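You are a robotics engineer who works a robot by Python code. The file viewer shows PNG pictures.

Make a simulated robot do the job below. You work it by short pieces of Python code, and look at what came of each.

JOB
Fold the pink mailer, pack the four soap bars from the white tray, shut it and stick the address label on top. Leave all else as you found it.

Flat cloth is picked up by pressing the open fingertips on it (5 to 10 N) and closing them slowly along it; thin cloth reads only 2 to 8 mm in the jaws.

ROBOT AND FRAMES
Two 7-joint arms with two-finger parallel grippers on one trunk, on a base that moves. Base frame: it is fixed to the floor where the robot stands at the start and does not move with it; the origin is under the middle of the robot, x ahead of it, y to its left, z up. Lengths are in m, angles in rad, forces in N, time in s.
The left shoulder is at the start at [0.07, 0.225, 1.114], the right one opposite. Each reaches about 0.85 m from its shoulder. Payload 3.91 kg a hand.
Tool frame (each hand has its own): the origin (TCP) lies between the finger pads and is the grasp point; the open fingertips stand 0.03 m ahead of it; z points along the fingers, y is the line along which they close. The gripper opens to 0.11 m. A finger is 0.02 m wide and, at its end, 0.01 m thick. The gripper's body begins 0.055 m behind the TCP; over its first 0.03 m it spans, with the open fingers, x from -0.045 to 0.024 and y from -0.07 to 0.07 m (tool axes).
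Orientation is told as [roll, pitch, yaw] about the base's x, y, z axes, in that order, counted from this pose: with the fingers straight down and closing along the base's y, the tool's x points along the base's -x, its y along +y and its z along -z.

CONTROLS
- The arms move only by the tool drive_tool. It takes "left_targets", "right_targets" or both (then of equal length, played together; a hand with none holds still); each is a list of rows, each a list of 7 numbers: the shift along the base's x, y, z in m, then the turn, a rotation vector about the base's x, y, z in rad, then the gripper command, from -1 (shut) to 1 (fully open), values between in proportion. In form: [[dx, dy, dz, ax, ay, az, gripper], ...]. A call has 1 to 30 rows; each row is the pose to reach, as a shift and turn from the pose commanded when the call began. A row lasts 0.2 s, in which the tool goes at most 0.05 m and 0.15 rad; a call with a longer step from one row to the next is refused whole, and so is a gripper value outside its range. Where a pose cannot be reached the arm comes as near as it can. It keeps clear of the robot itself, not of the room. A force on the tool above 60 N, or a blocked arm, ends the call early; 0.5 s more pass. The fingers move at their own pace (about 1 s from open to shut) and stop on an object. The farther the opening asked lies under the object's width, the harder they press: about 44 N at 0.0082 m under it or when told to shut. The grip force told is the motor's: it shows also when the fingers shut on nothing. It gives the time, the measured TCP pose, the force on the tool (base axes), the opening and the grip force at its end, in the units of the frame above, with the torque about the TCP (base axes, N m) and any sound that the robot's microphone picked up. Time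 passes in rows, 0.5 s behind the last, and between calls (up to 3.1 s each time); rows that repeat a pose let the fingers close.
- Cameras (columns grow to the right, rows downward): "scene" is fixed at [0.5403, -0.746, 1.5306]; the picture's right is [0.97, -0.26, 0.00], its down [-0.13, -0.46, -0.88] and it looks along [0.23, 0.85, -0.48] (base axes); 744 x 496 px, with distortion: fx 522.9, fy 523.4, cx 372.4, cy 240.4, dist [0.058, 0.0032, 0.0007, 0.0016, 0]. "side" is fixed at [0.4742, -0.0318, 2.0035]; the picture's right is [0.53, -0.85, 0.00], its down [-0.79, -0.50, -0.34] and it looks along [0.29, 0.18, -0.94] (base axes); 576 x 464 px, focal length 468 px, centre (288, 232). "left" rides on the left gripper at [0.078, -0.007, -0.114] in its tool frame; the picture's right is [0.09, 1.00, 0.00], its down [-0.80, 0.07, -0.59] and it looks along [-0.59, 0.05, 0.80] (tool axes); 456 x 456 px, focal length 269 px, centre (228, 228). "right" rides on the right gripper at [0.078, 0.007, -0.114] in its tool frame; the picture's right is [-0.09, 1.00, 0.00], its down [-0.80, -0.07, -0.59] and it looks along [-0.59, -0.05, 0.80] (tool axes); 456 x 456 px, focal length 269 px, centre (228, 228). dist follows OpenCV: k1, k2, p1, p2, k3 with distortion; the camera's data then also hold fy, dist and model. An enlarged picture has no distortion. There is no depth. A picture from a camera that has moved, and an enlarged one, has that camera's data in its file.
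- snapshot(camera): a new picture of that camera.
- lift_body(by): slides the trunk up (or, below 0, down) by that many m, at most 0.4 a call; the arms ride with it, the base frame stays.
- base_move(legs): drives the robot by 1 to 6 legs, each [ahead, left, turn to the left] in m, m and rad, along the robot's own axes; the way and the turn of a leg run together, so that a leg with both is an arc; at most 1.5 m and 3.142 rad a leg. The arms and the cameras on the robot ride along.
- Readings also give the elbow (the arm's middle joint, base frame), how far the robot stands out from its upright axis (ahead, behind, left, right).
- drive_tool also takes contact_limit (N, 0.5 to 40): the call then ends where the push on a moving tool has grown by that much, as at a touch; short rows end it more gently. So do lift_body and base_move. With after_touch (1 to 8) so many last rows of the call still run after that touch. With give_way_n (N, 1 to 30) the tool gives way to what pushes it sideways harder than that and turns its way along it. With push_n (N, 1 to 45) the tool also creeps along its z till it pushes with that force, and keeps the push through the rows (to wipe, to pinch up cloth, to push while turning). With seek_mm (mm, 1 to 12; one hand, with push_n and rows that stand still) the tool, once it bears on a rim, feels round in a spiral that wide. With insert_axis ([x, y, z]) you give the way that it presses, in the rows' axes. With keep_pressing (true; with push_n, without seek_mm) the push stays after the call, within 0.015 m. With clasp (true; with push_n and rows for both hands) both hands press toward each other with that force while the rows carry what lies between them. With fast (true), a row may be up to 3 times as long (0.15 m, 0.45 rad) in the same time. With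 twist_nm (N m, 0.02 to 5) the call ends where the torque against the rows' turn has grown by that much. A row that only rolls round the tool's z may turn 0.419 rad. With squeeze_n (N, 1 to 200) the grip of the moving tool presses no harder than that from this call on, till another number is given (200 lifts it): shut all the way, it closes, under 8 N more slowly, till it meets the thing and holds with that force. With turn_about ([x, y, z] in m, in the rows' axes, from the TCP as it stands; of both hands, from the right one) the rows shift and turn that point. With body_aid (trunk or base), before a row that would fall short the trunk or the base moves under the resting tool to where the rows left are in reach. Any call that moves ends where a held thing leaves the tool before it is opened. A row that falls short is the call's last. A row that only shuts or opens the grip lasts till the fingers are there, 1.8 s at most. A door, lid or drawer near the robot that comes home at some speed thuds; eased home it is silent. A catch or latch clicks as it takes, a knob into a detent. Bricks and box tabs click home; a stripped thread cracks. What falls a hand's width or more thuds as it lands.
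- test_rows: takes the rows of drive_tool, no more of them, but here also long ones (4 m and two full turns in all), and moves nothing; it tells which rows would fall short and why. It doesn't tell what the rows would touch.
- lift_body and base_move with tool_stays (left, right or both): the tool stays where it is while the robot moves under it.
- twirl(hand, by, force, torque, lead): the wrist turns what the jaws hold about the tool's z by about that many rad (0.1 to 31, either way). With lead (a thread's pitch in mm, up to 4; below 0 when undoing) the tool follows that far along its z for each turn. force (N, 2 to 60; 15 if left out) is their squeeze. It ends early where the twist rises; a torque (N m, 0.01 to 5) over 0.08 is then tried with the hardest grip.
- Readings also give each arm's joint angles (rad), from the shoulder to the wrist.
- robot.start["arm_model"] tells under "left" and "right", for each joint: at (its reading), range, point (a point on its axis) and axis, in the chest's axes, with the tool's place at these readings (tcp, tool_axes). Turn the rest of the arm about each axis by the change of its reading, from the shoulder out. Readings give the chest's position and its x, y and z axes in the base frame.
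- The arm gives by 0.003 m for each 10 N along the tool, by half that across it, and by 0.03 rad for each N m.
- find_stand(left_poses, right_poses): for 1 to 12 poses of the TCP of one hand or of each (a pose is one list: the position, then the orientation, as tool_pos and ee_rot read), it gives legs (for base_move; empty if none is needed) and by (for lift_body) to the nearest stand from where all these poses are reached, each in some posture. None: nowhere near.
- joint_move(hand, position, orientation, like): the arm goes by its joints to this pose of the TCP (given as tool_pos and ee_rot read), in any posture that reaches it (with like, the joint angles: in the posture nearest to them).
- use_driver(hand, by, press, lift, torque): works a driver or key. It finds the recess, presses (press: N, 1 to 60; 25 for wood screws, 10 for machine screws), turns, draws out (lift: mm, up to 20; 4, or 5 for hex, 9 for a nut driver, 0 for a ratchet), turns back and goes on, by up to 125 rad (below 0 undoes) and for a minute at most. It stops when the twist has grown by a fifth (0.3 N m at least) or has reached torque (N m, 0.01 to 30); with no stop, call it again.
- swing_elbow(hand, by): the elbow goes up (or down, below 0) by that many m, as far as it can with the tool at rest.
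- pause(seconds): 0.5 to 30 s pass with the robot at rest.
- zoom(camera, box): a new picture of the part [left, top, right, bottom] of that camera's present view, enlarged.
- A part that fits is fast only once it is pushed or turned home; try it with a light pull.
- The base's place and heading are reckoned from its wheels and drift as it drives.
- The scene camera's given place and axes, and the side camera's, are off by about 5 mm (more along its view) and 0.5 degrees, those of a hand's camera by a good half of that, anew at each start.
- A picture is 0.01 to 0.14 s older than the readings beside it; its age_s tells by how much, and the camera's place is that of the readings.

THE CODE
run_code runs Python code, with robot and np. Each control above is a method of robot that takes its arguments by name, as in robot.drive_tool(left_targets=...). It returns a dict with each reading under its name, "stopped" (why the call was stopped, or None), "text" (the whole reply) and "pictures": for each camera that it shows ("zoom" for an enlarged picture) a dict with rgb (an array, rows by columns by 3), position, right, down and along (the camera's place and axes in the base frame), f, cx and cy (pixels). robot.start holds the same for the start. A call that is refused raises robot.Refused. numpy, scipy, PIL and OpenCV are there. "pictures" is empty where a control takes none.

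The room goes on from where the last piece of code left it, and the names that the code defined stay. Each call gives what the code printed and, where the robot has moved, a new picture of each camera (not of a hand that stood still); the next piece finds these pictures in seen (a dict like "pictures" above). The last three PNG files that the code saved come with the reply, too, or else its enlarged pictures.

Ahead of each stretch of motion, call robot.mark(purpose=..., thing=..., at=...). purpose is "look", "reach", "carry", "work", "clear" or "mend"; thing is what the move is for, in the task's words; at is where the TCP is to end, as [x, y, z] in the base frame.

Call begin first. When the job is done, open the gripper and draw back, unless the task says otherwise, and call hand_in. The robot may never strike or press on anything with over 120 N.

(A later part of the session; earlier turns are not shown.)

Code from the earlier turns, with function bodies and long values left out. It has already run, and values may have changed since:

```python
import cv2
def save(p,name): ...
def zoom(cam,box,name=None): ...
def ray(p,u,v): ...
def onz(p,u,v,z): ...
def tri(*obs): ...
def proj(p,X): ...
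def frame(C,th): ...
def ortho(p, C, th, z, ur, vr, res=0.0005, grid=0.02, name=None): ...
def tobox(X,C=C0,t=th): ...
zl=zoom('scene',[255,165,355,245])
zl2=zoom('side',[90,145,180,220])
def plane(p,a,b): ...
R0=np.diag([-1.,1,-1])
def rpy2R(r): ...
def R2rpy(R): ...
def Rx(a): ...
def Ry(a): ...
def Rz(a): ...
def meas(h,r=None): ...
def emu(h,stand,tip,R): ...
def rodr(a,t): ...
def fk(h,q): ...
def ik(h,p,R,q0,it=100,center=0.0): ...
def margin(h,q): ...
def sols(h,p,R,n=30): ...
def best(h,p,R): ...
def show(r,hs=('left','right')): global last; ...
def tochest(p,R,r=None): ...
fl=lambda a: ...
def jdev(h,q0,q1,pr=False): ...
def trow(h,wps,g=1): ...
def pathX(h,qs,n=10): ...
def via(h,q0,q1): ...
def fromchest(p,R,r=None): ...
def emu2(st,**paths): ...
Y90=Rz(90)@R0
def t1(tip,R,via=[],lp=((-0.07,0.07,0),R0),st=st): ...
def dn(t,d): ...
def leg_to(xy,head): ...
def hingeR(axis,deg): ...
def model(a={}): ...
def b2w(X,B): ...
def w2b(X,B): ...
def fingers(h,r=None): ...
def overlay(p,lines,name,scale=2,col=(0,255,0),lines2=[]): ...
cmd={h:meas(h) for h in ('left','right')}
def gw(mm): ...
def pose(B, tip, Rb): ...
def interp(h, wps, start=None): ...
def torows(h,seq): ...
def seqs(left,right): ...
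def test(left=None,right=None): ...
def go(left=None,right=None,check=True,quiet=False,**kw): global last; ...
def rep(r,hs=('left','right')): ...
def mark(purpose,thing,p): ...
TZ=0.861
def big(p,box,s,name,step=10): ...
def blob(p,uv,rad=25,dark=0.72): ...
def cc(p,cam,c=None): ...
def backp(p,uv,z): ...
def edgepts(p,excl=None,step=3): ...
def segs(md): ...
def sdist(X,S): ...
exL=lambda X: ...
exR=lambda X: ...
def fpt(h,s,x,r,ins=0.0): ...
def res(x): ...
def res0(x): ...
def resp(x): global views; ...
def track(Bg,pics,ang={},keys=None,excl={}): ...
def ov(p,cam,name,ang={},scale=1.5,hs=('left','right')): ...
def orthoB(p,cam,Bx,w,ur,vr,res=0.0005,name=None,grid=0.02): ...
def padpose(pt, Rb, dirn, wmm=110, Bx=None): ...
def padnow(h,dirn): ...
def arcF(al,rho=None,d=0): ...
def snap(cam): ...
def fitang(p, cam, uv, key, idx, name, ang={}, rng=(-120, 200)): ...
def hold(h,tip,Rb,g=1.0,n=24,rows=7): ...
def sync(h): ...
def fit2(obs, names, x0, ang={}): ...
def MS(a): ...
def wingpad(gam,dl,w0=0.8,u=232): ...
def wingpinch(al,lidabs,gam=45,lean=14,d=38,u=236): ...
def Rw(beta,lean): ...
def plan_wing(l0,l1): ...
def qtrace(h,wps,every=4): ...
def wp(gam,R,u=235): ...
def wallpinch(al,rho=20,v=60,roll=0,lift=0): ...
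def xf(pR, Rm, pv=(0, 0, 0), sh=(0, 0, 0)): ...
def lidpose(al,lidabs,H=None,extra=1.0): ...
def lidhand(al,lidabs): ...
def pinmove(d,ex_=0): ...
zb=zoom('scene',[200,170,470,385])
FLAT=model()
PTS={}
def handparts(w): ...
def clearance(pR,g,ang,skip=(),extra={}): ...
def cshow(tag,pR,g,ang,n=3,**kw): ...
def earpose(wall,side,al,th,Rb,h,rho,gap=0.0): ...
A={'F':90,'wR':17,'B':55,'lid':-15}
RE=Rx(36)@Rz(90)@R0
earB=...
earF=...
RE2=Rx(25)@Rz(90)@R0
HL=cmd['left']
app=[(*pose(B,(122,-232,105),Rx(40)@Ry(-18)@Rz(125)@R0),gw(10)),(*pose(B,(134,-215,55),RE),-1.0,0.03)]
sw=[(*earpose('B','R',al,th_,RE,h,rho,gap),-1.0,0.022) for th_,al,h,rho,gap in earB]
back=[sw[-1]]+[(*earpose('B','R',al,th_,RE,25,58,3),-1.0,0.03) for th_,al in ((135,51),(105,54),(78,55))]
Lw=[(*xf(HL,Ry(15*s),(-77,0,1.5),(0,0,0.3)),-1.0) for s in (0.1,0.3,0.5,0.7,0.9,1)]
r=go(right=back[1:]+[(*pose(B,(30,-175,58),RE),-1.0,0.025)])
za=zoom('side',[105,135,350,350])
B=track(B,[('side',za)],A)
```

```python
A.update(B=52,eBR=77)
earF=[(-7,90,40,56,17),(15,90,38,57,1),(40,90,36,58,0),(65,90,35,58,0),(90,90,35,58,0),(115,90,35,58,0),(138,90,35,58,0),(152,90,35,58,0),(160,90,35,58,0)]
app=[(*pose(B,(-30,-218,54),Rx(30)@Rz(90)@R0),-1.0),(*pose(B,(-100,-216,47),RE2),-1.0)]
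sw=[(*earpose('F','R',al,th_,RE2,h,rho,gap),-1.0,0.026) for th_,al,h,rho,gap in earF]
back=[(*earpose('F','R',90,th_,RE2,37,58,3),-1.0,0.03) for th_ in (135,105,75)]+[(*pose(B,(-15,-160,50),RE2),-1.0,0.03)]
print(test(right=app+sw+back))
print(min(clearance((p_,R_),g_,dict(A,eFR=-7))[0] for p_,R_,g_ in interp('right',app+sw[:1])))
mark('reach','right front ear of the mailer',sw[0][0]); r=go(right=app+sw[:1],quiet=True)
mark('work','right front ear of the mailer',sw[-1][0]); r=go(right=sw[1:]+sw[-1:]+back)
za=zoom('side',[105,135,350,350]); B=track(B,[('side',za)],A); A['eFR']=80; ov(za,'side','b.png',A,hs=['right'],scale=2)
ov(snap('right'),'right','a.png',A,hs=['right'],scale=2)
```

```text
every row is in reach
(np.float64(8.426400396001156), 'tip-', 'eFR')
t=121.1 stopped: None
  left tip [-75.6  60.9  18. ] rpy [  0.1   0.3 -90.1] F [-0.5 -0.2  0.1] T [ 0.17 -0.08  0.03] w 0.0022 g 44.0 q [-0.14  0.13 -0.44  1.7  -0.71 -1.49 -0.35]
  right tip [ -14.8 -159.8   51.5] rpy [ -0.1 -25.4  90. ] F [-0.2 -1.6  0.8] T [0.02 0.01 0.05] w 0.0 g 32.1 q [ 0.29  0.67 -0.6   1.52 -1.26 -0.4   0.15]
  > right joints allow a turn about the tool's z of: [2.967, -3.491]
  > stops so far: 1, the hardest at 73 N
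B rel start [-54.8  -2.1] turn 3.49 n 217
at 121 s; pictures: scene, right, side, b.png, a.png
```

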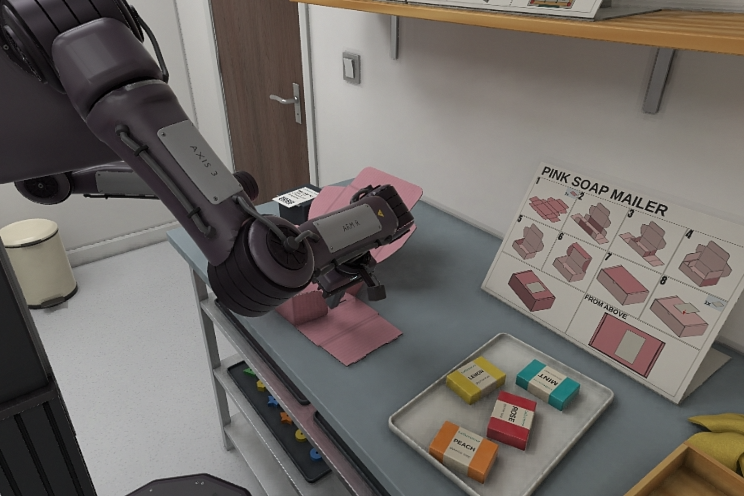

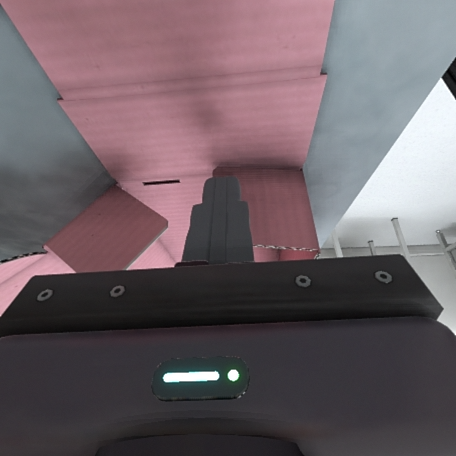

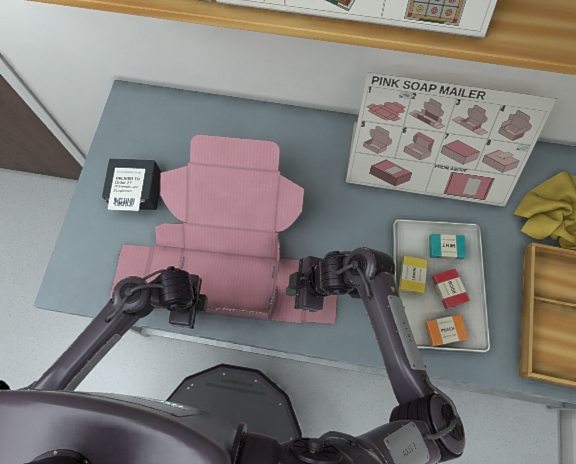

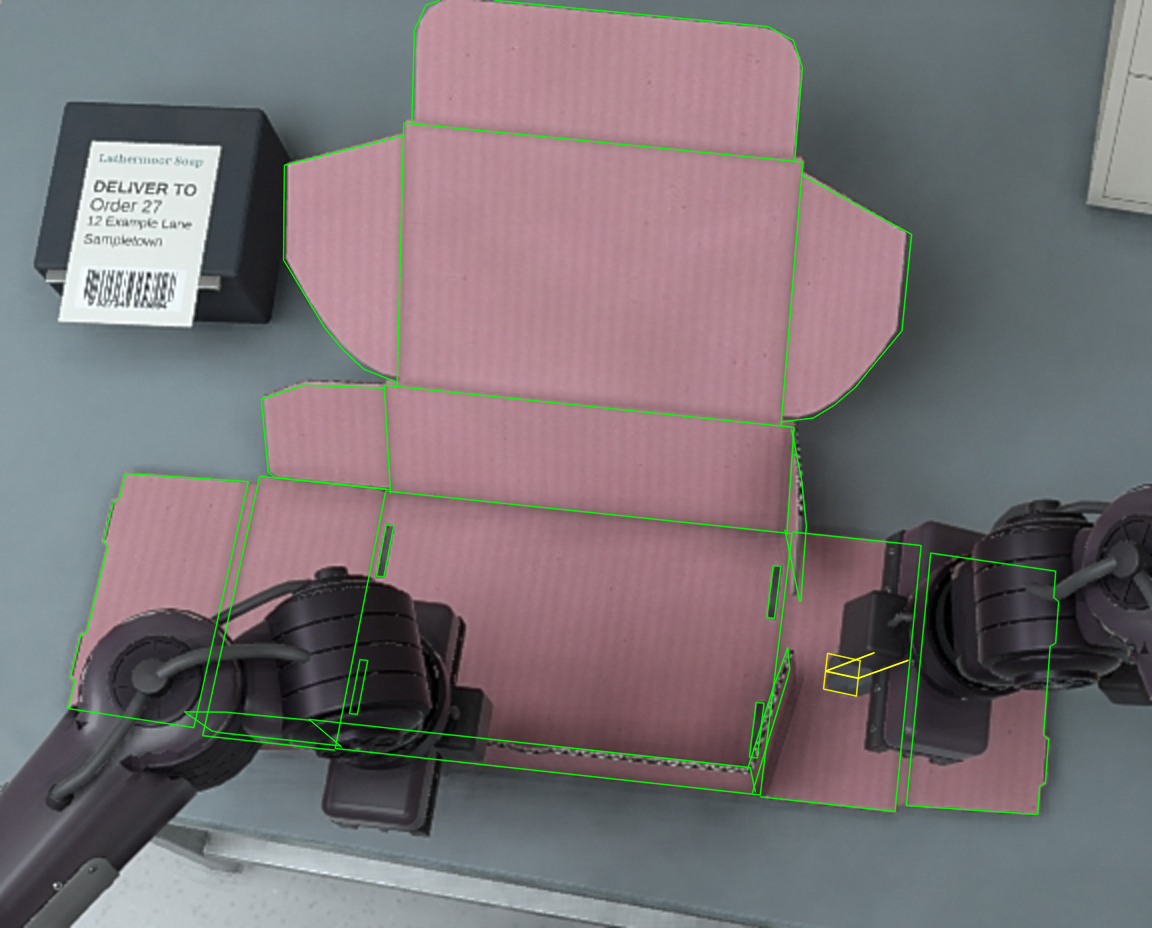

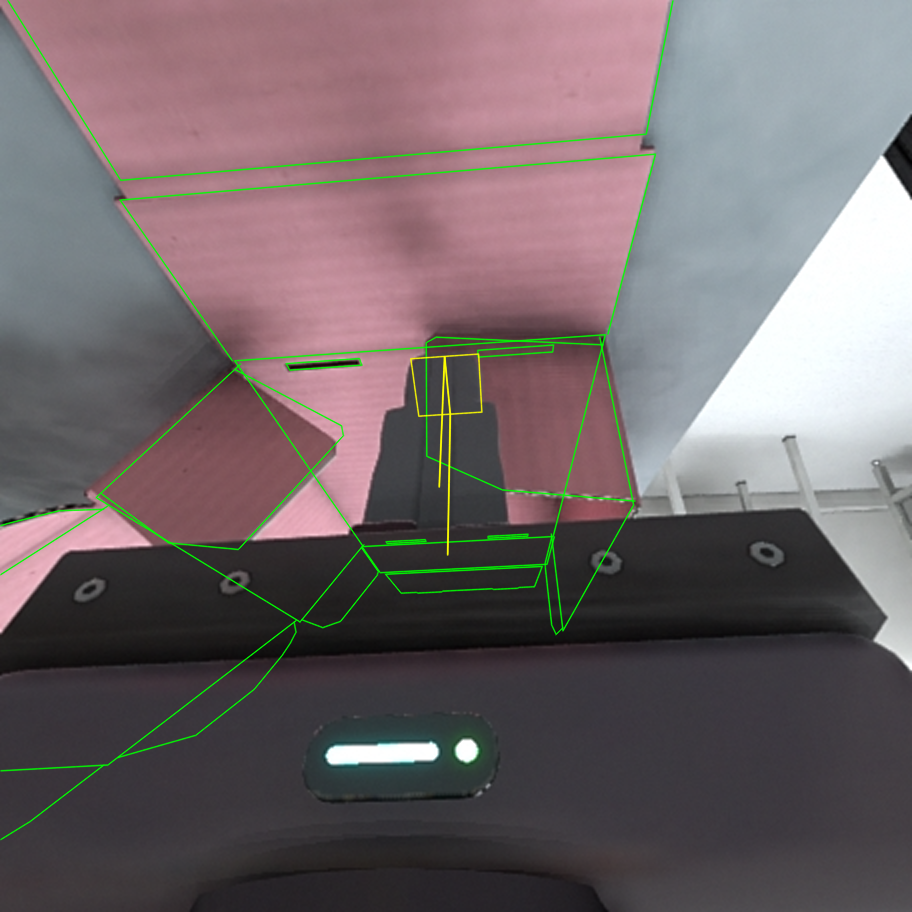

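```python
LAB=np.array([tri((cc(zl,'scene'),*a),(cc(zl2,'side'),*b))[0] for a,b in [((165,211),(119,399)),((271,265),(309,406)),((481,182),(351,148)),((372,137),(166,141))]])
DSP=np.array([tri((cc(zl,'scene'),*a),(cc(zl2,'side'),*b))[0] for a,b in [((361,254),(372,328)),((557,184),(412,96)),((394,112),(129,85)),((199,186),(84,321))]])
print(w2b(LAB,B).round(1)); print(w2b(DSP,B).round(1))
def quadcloud(Qd,n=16): return np.array([Qd[0]*(1-a)*(1-b)+Qd[1]*a*(1-b)+Qd[2]*a*b+Qd[3]*(1-a)*b for a in np.linspace(0,1,n) for b in np.linspace(0,1,n)])
DC=np.vstack([quadcloud(LAB)]+[quadcloud(DSP)*[1,1,0]+[0,0,z_] for z_ in np.linspace(TZ,DSP[:,2].mean(),8)])
EX=lambda:{'disp':w2b(DC,B)}
A2=dict(A,F=90,B=90,lid=-17,eBR=80,eFR=80)
for be,yw in ((36,-90),(30,-90),(25,-90),(30,-60),(30,-120),(25,-45)):
    RL_=Rx(-be)@Rz(yw)@R0
    for th_,h,rho,gap in ((0,40,56,14),(20,38,58,0),(160,35,58,0)):
        cshow((be,yw,th_),earpose('B','L',90,th_,RL_,h,rho,gap),-1,dict(A2,eBL=th_),n=2,skip=('eBL',),extra=EX())
def eartop(al,side,press=0,W=78):
    s=1 if side=='L' else -1; M=MS({'B':al,'eB'+side:80})['eB'+side]; c=(M@[77+70.2,s*156,1.5,1])[:3]
    return padpose(c-[0,0,press+1.4],Rz(-90*s)@R0,(-1,0,0),wmm=W)
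for al in (50,60,70,80,90): cshow(al,eartop(al,'R'),gw(78),dict(A,B=al))
```

```text
[[135.2 305.4  76.5]
 [140.7 230.   75.6]
 [254.6 236.9  78.1]
 [250.  314.2  76.4]]
[[175.5 212.3  76.5]
 [282.4 218.1  75.3]
 [276.  336.2  74.3]
 [168.6 330.9  70.4]]
(36, -90, 0) [(10, 'body', 'wL'), (19, 'body', 'disp')]
(36, -90, 20) [(13, 'body', 'wL'), (22, 'body', 'disp')]
(36, -90, 160) [(-16, 'body', 'wL'), (-12, 'body', 'lid')]
(30, -90, 0) [(0, 'body', 'wL'), (24, 'flange', 'wL')]
(30, -90, 20) [(4, 'body', 'wL'), (27, 'flange', 'wL')]
(30, -90, 160) [(-14, 'body', 'wL'), (-13, 'body', 'lid')]
(25, -90, 0) [(-7, 'body', 'wL'), (12, 'flange', 'wL')]
(25, -90, 20) [(-4, 'body', 'wL'), (15, 'flange', 'wL')]
(25, -90, 160) [(-13, 'body', 'wL'), (-13, 'body', 'lid')]
(30, -60, 0) [(-6, 'body', 'wL'), (13, 'body', 'disp')]
(30, -60, 20) [(11, 'body', 'wL'), (30, 'tip+', 'oL')]
(30, -60, 160) [(-18, 'body', 'wL'), (-15, 'body', 'lid')]
(30, -120, 0) [(-2, 'body', 'wL'), (14, 'flange', 'wL')]
(30, -120, 20) [(-7, 'body', 'wL'), (26, 'flange', 'wL')]
(30, -120, 160) [(-12, 'body', 'lid'), (-11, 'body', 'wL')]
(25, -45, 0) [(-19, 'body', 'wL'), (0, 'flange', 'wL')]
(25, -45, 20) [(2, 'body', 'wL'), (24, 'flange', 'wL')]
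(25, -45, 160) [(-17, 'body', 'wL'), (-13, 'body', 'lid')]
50 [(-2, 'tip-', 'eBR'), (16, 'fing-', 'eBR'), (21, 'tip+', 'eFR')]
60 [(-2, 'tip-', 'eBR'), (16, 'tip+', 'eFR'), (17, 'fing-', 'eBR')]
70 [(-2, 'tip-', 'eBR'), (9, 'tip+', 'eFR'), (18, 'fing-', 'eBR')]
80 [(-3, 'tip-', 'eBR'), (3, 'tip+', 'eFR'), (19, 'fing-', 'eBR')]
90 [(-3, 'tip-', 'eBR'), (-3, 'tip+', 'eFR'), (17, 'fing-', 'wR')]
at 121 s; pictures: none, as the robot has not moved
```

```python
w=[(*pose(B,(-2,-165,92),Rx(14)@Y90),gw(50),0.025),(*pose(B,(50,-135,102),Rx(2)@Y90),gw(78),0.028),(*eartop(49,'R',-9),gw(78),0.012)]
arc=[(*eartop(al,'R',pr),gw(78),0.02) for al,pr in ((51,-1),(56,0),(62,0),(68,0),(74,0),(80,0),(85,0),(88.5,0),(90,0))]
print(min(clearance((p_,R_),g_,A)[0] for p_,R_,g_ in interp('right',w)))
mark('reach','right ears of the mailer',w[-1][0]); r=go(right=w,quiet=True)
mark('work','back wall of the mailer',arc[-1][0]); r=go(right=arc)
z=zoom('scene',[220,170,420,370]); ov(z,'scene','a.png',A2,hs=['right'],scale=1.5)
ov(snap('right'),'right','b.png',A2,hs=['right'],scale=2)
```

```text
(np.float64(6.59882427572345), 'tip-', 'eBR')
t=125.4 stopped: None
  left tip [-77.8  61.7  19. ] rpy [  0.1   0.5 -90.3] F [0.3 1.7 1.3] T [ 0.29 -0.03 -0.1 ] w 0.0022 g 43.9 q [-0.13  0.13 -0.45  1.69 -0.71 -1.49 -0.35]
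  right tip [   1.  -124.6   73.9] rpy [-0.5  0.  89.7] F [-1.5  0.1  5.7] T [-0.03 -0.17 -0.03] w 0.0775 g 0.0 q [ 0.98  0.56 -1.49  1.56 -1.3  -0.5   0.86]
  > right joints allow a turn about the tool's z of: [2.269, -4.363]
  > stops so far: 1, the hardest at 73 N
at 125 s; pictures: scene, right, side, a.png, b.png
```

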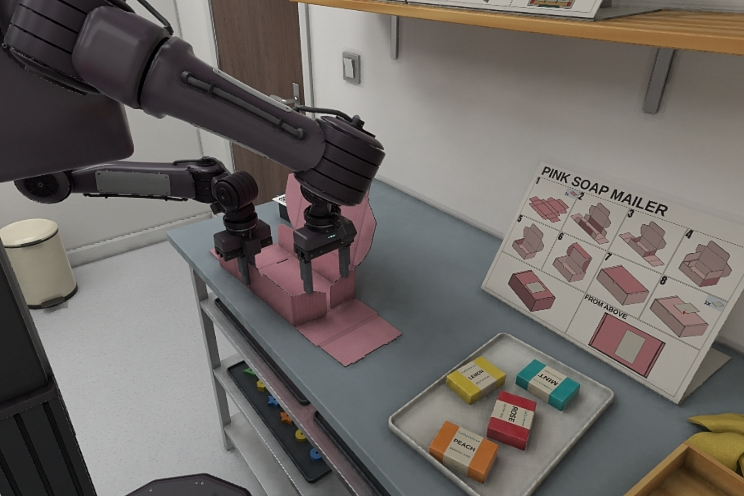

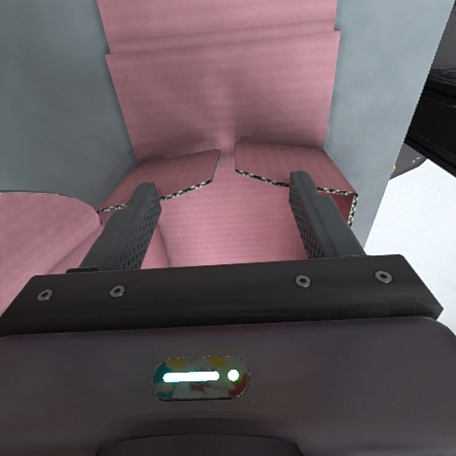

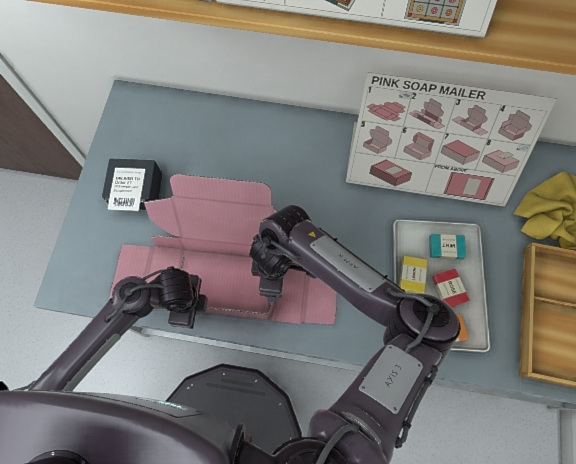

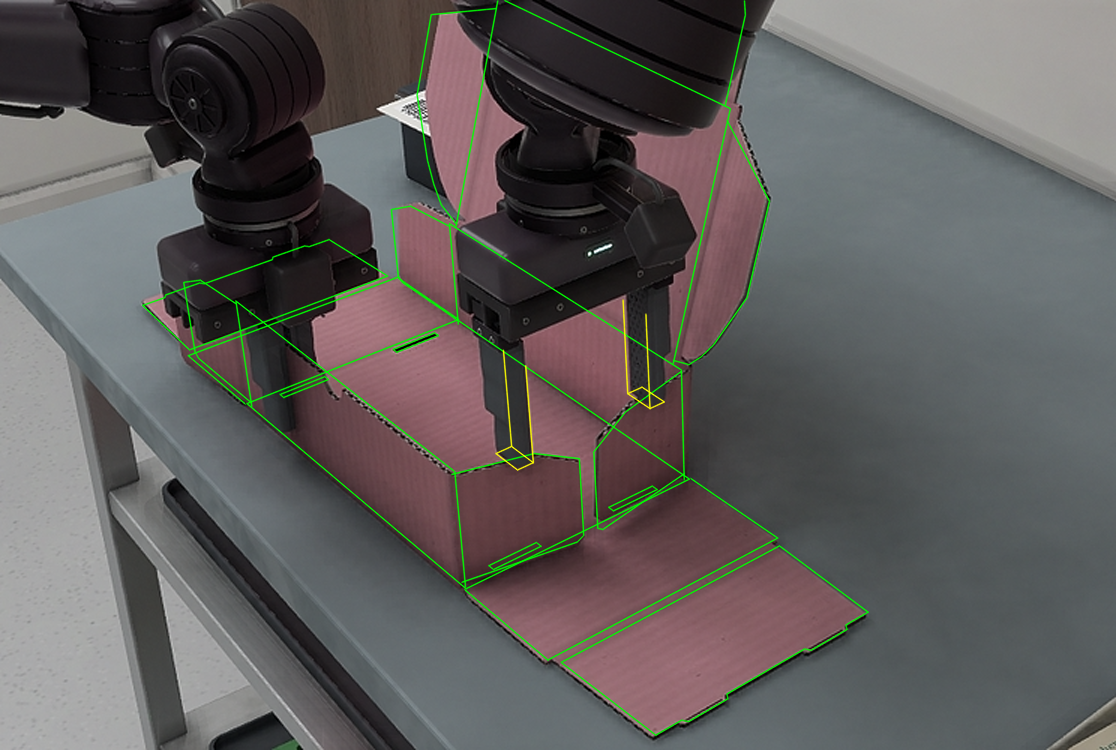

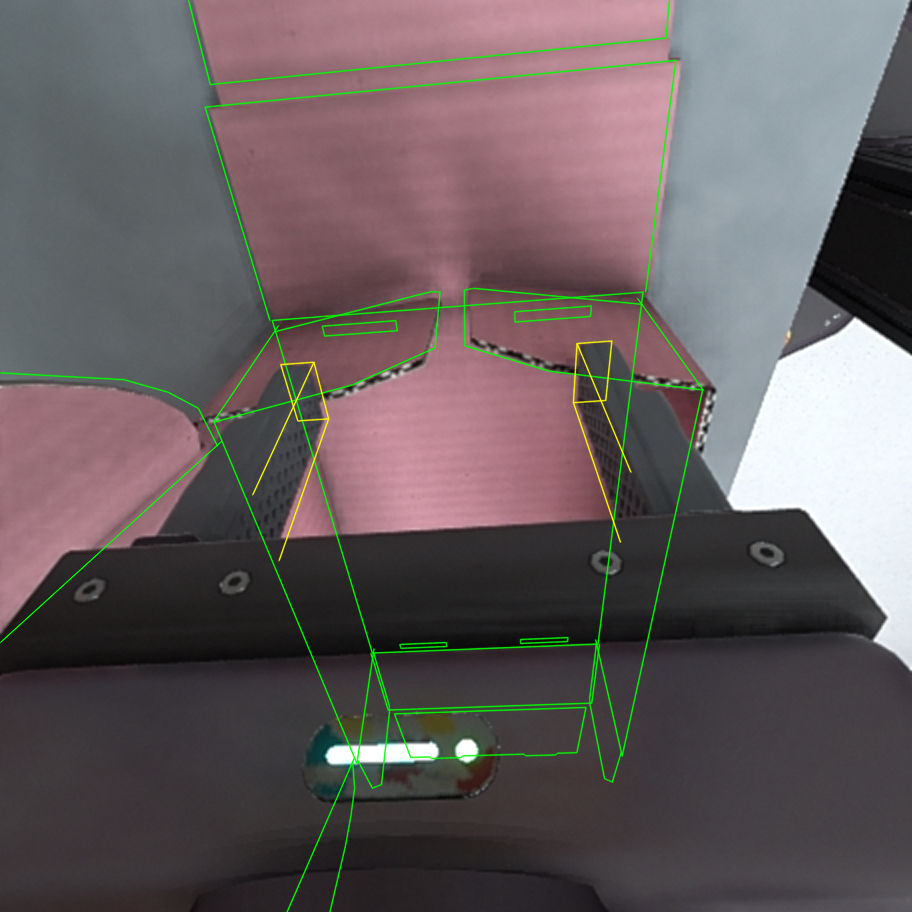

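```python
sync('right'); p,R=meas('right'); R=Rz(np.degrees(B[2]))@Y90
mark('work','right ears of the mailer',p)
r=go(right=[(cmd['right'][0],R,gw(78))]*7,push_n=20,keep_pressing=True)
cmd['left']=meas('left')
YL=Rz(-90)@R0; RL2=Rx(-25)@YL
p,R=cmd['left']
app=[(p,R,gw(12)),(p+[0,0,0.004],R,gw(20)),(*pose(B,(-79,64,92),YL),gw(20),0.025),(*pose(B,(-108,130,96),Rx(-15)@YL),gw(4),0.03),(*pose(B,(-114,180,62),RL2),-1.0,0.03)]
sw=[(*earpose('F','L',90,th_,RL2,h,rho,gap),-1.0,0.024) for th_,al,h,rho,gap in earF]
back=[(*earpose('F','L',90,th_,RL2,37,58,3),-1.0,0.03) for th_ in (135,105,75)]+[(*pose(B,(-15,160,50),RL2),-1.0,0.03)]
print(test(left=app+sw+back))
print(sorted(clearance((p_,R_),g_,dict(A2,eFL=-7),extra=EX())[0] for p_,R_,g_ in interp('left',app+sw[:1])[2:])[:3])
mark('reach','left front ear of the mailer',sw[0][0]); r=go(left=app+sw[:1],squeeze_n=200)
mark('work','left front ear of the mailer',sw[-1][0]); r=go(left=sw[1:]+sw[-1:]+back)
za=zoom('side',[105,135,350,350]); zb=zoom('scene',[200,170,470,385]); B=track(B,[('side',za),('scene',zb)],A2); A2['eFL']=80; ov(za,'side','b.png',A2,hs=['left'],scale=2)
ov(snap('left'),'left','a.png',A2,hs=['left'],scale=2)
```

```text
t=127.0 stopped: None
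  left tip [-77.4  61.2  19.1] rpy [  0.3   0.4 -90. ] F [ 0.7 -1.   0.6] T [ 0.23 -0.05  0.01] w 0.0022 g 44.2 q [-0.13  0.13 -0.45  1.68 -0.71 -1.49 -0.35]
  right tip [  -0.2 -125.5   72.8] rpy [-0.7 -0.1 90.3] F [-7.6 -2.1 20.7] T [-0.02 -0.45 -0.09] w 0.0768 g 0.1 q [ 0.98  0.56 -1.49  1.56 -1.29 -0.5   0.84]
  > right joints allow a turn about the tool's z of: [2.269, -4.363]
  > stops so far: 1, the hardest at 73 N
left hand would fall short: row 11, 12, 13, 14, 15, 16, 17, 18, 19, 20, 21, 22, 23, 24, 25, 26, 27, 28, 29 (row 11: the arm would meet the robot's body; short by 0.012 m and 0.035 rad; another posture of the arm reaches the last pose; with body_aid the robot looks for a place from which the rows are in reach)
[(np.float64(7.034177112995531), 'tip+', 'F'), (np.float64(7.492295306659759), 'fing+', 'F'), (np.float64(9.316461399991267), 'fing+', 'eFL')]
Traceback (most recent call last):
  File "code61", line 13, in <module>
    mark('reach','left front ear of the mailer',sw[0][0]); r=go(left=app+sw[:1],squeeze_n=200)
                                                             ~~^^^^^^^^^^^^^^^^^^^^^^^^^^^^^^^
  File "code24", line 32, in go
    if 'every row is in reach' not in t: raise RuntimeError(t)
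                                         ^^^^^^^^^^^^^^^^^^^^^
RuntimeError: left hand would fall short: row 11, 12 (row 11: the arm would meet the robot's body; short by 0.012 m and 0.035 rad; another posture of the arm reaches the last pose; with body_aid the robot looks for a place from which the rows are in reach)
at 127 s; pictures: scene, side
```

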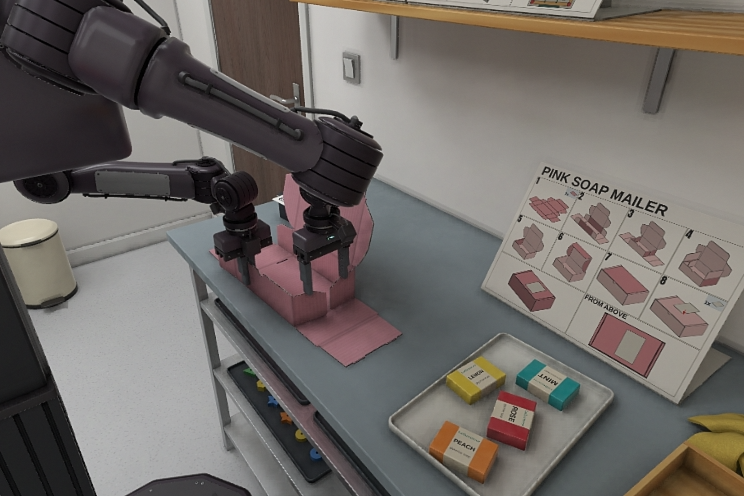

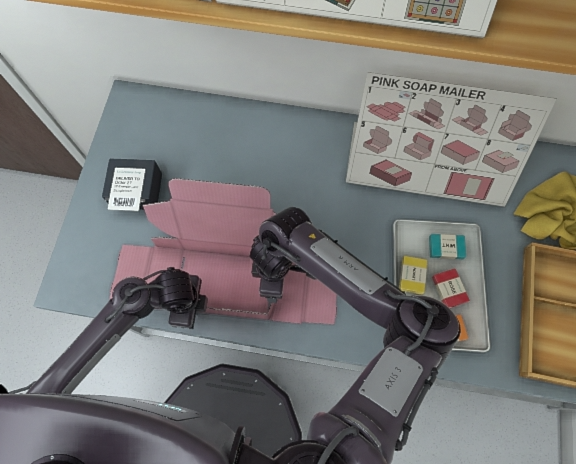

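```python
def planFL(be,ln,yw=-90,ln2=None):
    ln2=ln if ln2 is None else ln2
    Ra=Ry(-ln)@Rx(-be)@Rz(yw)@R0; Rb_=Ry(-ln2)@Rx(-be)@Rz(yw)@R0
    p,R=cmd['left']
    app=[(p,R,gw(12)),(p+[0,0,0.004],R,gw(22)),(*pose(B,(-79,64,55),Ry(-3)@Rx(-8)@YL),gw(24),0.025),(*pose(B,(-80,72,92),Ry(-ln)@Rx(-14)@YL),gw(24),0.025),(*pose(B,(-108,135,96),Ra),gw(4),0.03),(*pose(B,(-114,180,62),Ra),-1.0,0.03)]
    sw=[(*earpose('F','L',90,th_,Ra if th_<50 else Rb_,h,rho,gap),-1.0,0.024) for th_,al,h,rho,gap in earF]
    back=[(*earpose('F','L',90,th_,Rb_,37,58,3),-1.0,0.03) for th_ in (135,105,75)]+[(*pose(B,(-15,160,50),Rb_),-1.0,0.03)]
    return app,sw,back
for a in ((25,12,-90,0),(30,15,-90,0),(32,20,-90,0),(28,12,-110,0),(30,15,-90,8)):
    app,sw,back=planFL(*a); print(a,test(left=app+sw+back)[:150])
```

```text
(25, 12, -90, 0) every row is in reach
(30, 15, -90, 0) every row is in reach
(32, 20, -90, 0) every row is in reach
(28, 12, -110, 0) every row is in reach
(30, 15, -90, 8) every row is in reach
at 127 s; pictures: scene, side
```

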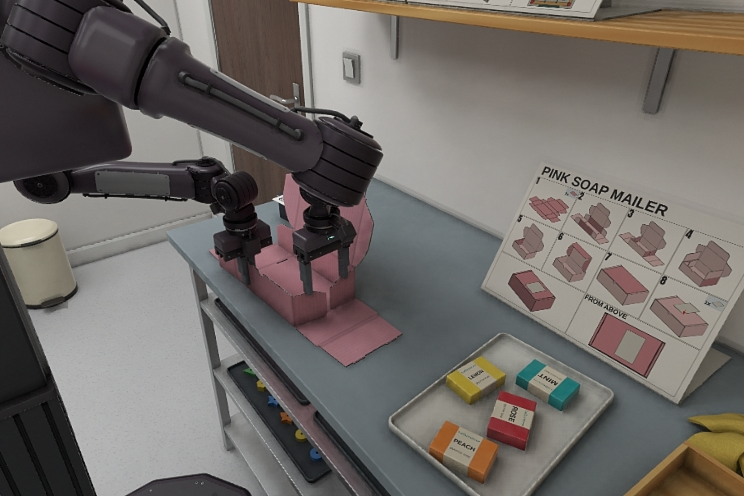

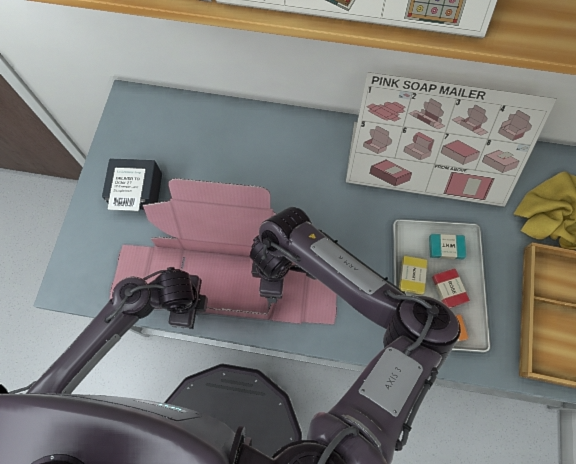

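```python
app,sw,back=planFL(25,12,-90,0)
print(sorted(clearance((p_,R_),g_,dict(A2,eFL=-7),extra=EX())[0] for p_,R_,g_ in interp('left',app+sw[:1])[2:])[:3])
mark('reach','left front ear of the mailer',sw[0][0]); r=go(left=app+sw[:1],squeeze_n=200)
mark('work','left front ear of the mailer',sw[-1][0]); r=go(left=sw[1:]+sw[-1:]+back)
za=zoom('side',[105,135,350,350]); zb=zoom('scene',[200,170,470,385]); B=track(B,[('side',za),('scene',zb)],A2); A2['eFL']=80; ov(za,'side','b.png',A2,hs=['left'],scale=2)
ov(snap('left'),'left','a.png',A2,hs=['left'],scale=2)
```

```text
[(np.float64(7.377517871267543), 'fing+', 'F'), (np.float64(7.624615234555666), 'tip+', 'F'), (np.float64(7.7426516222092125), 'fing+', 'F')]
t=130.7 stopped: None
  left tip [-112.6  170.3   41.1] rpy [ 13.3 -24.6 -95.4] F [ 0.1 -0.  -0.4] T [ 0.02 -0.01 -0.04] w 0.0 g 33.8 q [-0.55  0.2   0.19  1.93 -1.14 -0.78 -0.51]
  right tip [  -0.5 -125.5   72.1] rpy [-0.7 -0.1 90.3] F [-6.2 -1.8 19.4] T [-0.03 -0.41 -0.07] w 0.0769 g 0.0 q [ 0.98  0.56 -1.49  1.56 -1.29 -0.5   0.84]
  > left joints allow a turn about the tool's z of: [2.967, -1.571]
  > stops so far: 1, the hardest at 73 N
t=134.7 stopped: None
  left tip [-13.6 159.8  51.4] rpy [  0.1 -25.4 -90.2] F [ 0.1  0.3 -0.4] T [ 0.02 -0.01 -0.03] w 0.0 g 34.0 q [ 0.12  0.64 -0.39  1.59 -1.28 -0.49  0.16]
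  right tip [   0.5 -123.5   71. ] rpy [-0.6  0.  90.3] F [-5.9 -2.3 20.8] T [-0.05 -0.31 -0.07] w 0.0767 g 0.1 q [ 0.98  0.56 -1.49  1.56 -1.3  -0.5   0.85]
  > left joints allow a turn about the tool's z of: [3.491, -2.967]
  > stops so far: 1, the hardest at 73 N
B rel start [-49.9   0.4] turn 1.39 n 382
at 135 s; pictures: scene, left, side, b.png, a.png
```

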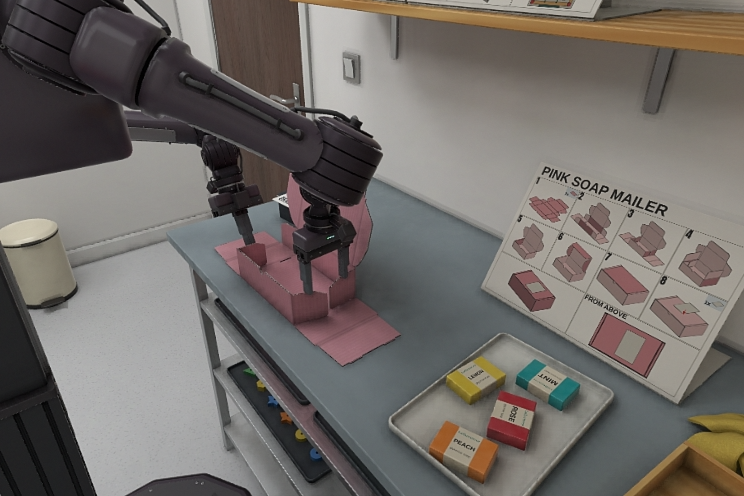

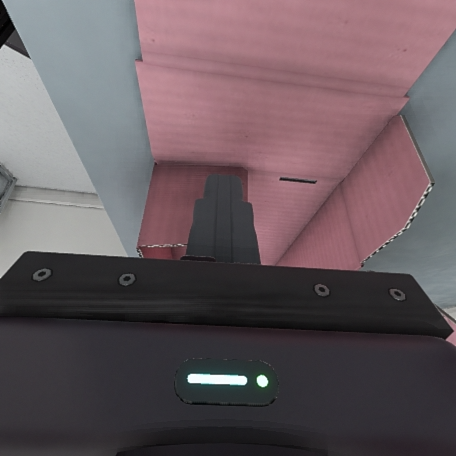

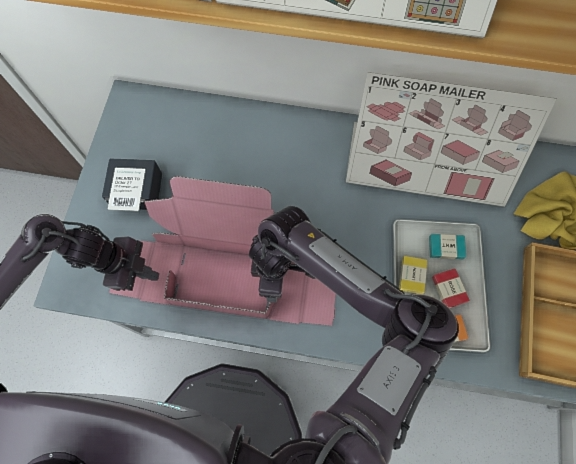

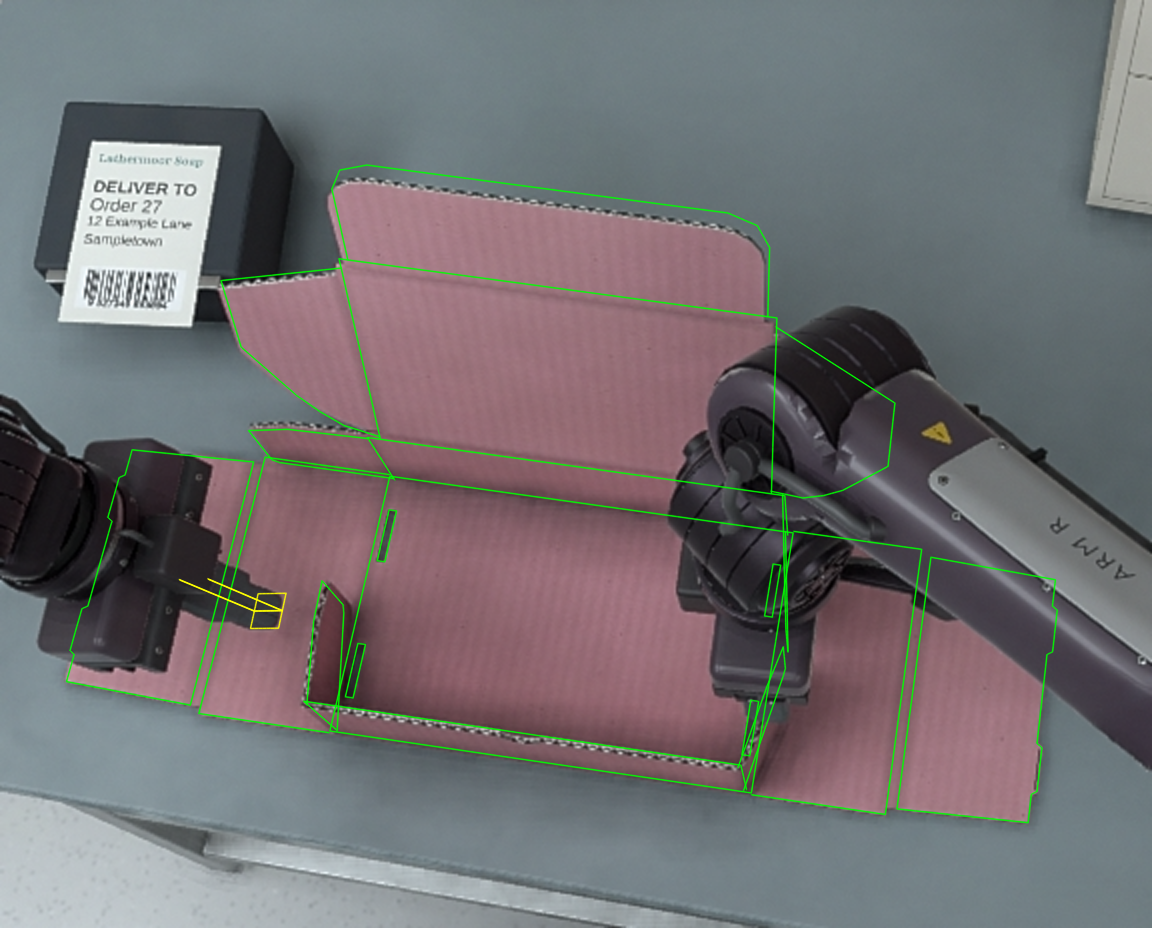

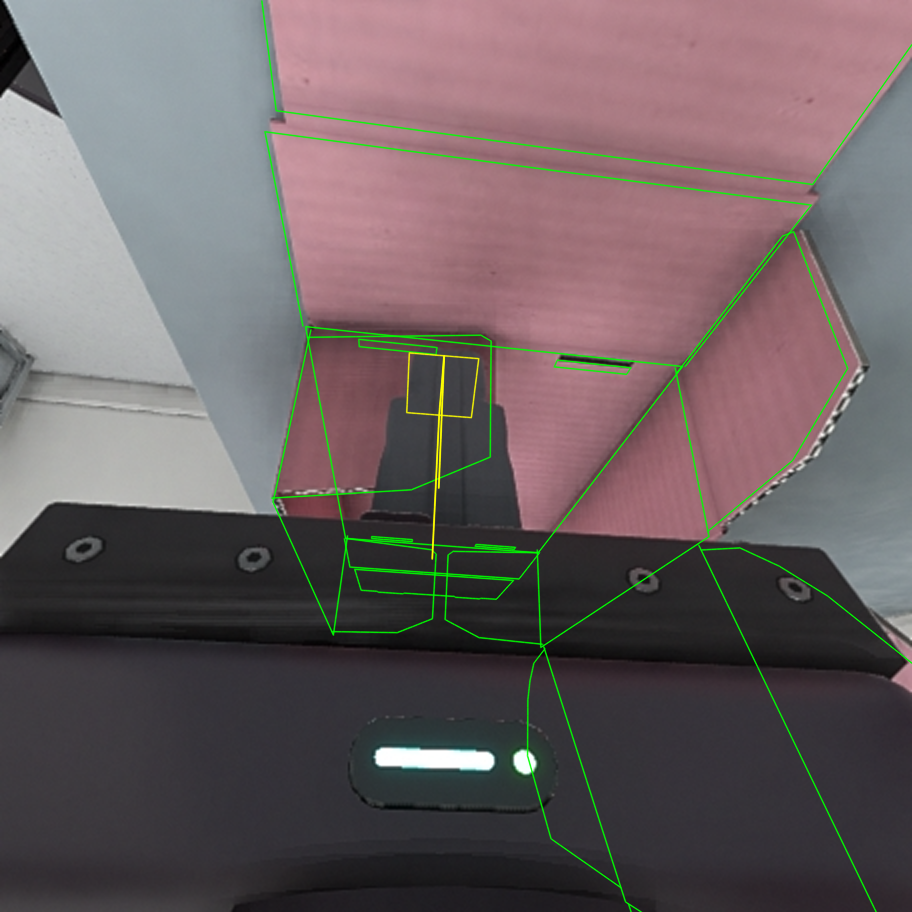

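```python
def RLb(be,ln): return Ry(-ln)@Rx(-be)@YL
earBL=[(0,38,56,15,38,0),(18,37,57,1,37,0),(42,35,58,0,34,4),(66,35,58,0,30,10),(90,35,58,0,26,16),(115,35,58,0,22,21),(138,35,58,0,20,24),(152,35,58,0,20,25),(161,35,58,0,20,25)]
app=[(*pose(B,(40,218,54),RLb(32,0)),-1.0),(*pose(B,(103,215,52),RLb(38,0)),-1.0,0.03)]
sw=[(*earpose('B','L',88,th_,RLb(be,ln),h,rho,gap),-1.0,0.024) for th_,h,rho,gap,be,ln in earBL]
back=[(*earpose('B','L',88,th_,RLb(be,ln),39,58,3),-1.0,0.03) for th_,be,ln in ((135,20,22),(105,20,16),(76,20,10))]+[(*pose(B,(12,156,62),RLb(18,8)),-1.0,0.03)]
print(test(left=app+sw+back))
print(sorted(clearance((p_,R_),g_,dict(A2,B=88),extra=EX())[0] for p_,R_,g_ in interp('left',app+sw[:1]))[:3])
for e,s_ in zip(earBL,sw): cshow(e[0],s_[:2],-1,dict(A2,B=88,eBL=e[0]),n=2,skip=('eBL',),extra=EX())
```

```text
every row is in reach
[(np.float64(6.224817010651264), 'fing+', 'disp'), (np.float64(7.64210338400494), 'fing+', 'disp'), (np.float64(7.866732696139199), 'fing-', 'eBL')]
0 [(13, 'body', 'disp'), (13, 'mount+', 'disp')]
18 [(14, 'body', 'wL'), (15, 'body', 'disp')]
42 [(3, 'body', 'wL'), (28, 'tip-', 'oL')]
66 [(25, 'body', 'wL'), (27, 'tip-', 'eFL')]
90 [(2, 'fing-', 'eFL'), (8, 'tip-', 'eFL')]
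115 [(3, 'fing-', 'eFL'), (13, 'tip-', 'eFL')]
138 [(10, 'body', 'eFL'), (23, 'fing-', 'eFL')]
152 [(5, 'body', 'eFL'), (25, 'tip+', 'B')]
161 [(9, 'body', 'eFL'), (16, 'tip+', 'B')]
at 135 s; pictures: scene, side
```

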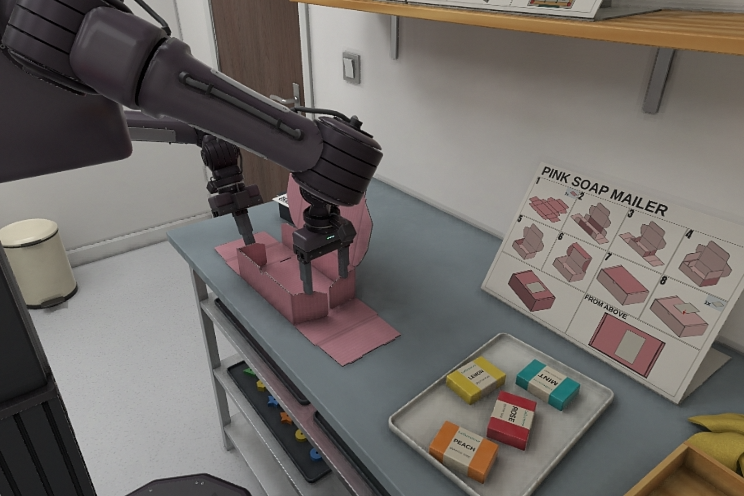

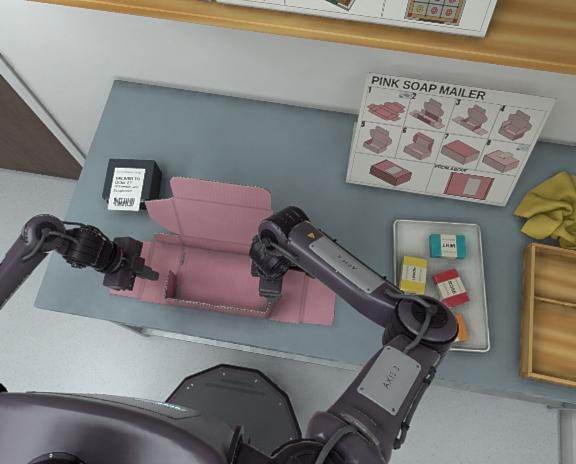

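```python
earBL=[(0,38,56,11,38,0),(18,37,57,1,37,0),(42,35,58,0,36,4),(66,37,58,0,30,6),(90,40,57,0,24,8),(115,40,57,0,20,14),(138,39,58,0,18,21),(152,39,58,0,18,24),(161,38,58,0,18,25)]
app=[(*pose(B,(40,210,56),RLb(32,0)),-1.0),(*pose(B,(72,208,57),RLb(36,0)),-1.0,0.03),(*pose(B,(96,202,56),RLb(38,0)),-1.0,0.03)]
sw=[(*earpose('B','L',88,th_,RLb(be,ln),h,rho,gap),-1.0,0.024) for th_,h,rho,gap,be,ln in earBL]
back=[(*earpose('B','L',88,th_,RLb(be,ln),44,58,3),-1.0,0.03) for th_,be,ln in ((135,18,20),(105,18,10),(76,18,6))]+[(*pose(B,(12,152,70),RLb(15,6)),-1.0,0.03)]
t=test(left=app+sw+back); print(t)
cl=sorted(clearance((p_,R_),g_,dict(A2,B=88),extra=EX())[0] for p_,R_,g_ in interp('left',app+sw[:1]))[:3]; print(cl)
for e,s_ in zip(earBL,sw): cshow(e[0],s_[:2],-1,dict(A2,B=88,eBL=e[0]),n=2,skip=('eBL',),extra=EX())
assert cl[0][0]>2.5
mark('reach','left back ear of the mailer',sw[0][0]); r=go(left=app+sw[:1],quiet=True)
mark('work','left back ear of the mailer',sw[-1][0]); r=go(left=sw[1:]+sw[-1:]+back)
za=zoom('side',[105,135,350,350]); zb=zoom('scene',[200,170,470,385]); B=track(B,[('side',za),('scene',zb)],A2); A2['eBL']=80; ov(za,'side','b.png',A2,hs=['left'],scale=2)
ov(snap('left'),'left','a.png',A2,hs=['left'],scale=2)
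```

```text
every row is in reach
[(np.float64(3.869169388062904), 'fing-', 'eBL'), (np.float64(7.015281504274814), 'tip-', 'eBL'), (np.float64(7.217214269808952), 'tip-', 'eBL')]
0 [(13, 'body', 'disp'), (14, 'body', 'wL')]
18 [(14, 'body', 'wL'), (15, 'body', 'disp')]
42 [(6, 'body', 'wL'), (28, 'tip-', 'oL')]
66 [(19, 'body', 'wL'), (27, 'tip-', 'eFL')]
90 [(8, 'fing-', 'eFL'), (13, 'tip-', 'eFL')]
115 [(9, 'fing-', 'eFL'), (14, 'tip-', 'eFL')]
138 [(18, 'body', 'eFL'), (28, 'fing-', 'eFL')]
152 [(13, 'body', 'eFL'), (25, 'tip+', 'B')]
161 [(14, 'body', 'eFL'), (17, 'tip+', 'B')]
t=142.5 stopped: None
  left tip [ 11.  151.8  69.1] rpy [  6.4 -15.4 -91.9] F [ 0.2 -0.1 -0.1] T [ 0.   -0.02  0.03] w 0.0 g 33.7 q [ 0.27  0.65 -0.55  1.65 -1.26 -0.67  0.26]
  right tip [  -0.  -125.5   70.9] rpy [-0.4 -0.2 92.5] F [-3.5 -2.  20.6] T [ 0.01 -0.25  0.01] w 0.0768 g 0.1 q [ 0.98  0.56 -1.49  1.56 -1.3  -0.49  0.84]
  > left joints allow a turn about the tool's z of: [3.491, -2.967]
  > stops so far: 1, the hardest at 73 N
B rel start [-50.    0.3] turn 1.47 n 393
at 142 s; pictures: scene, left, side, b.png, a.png
```

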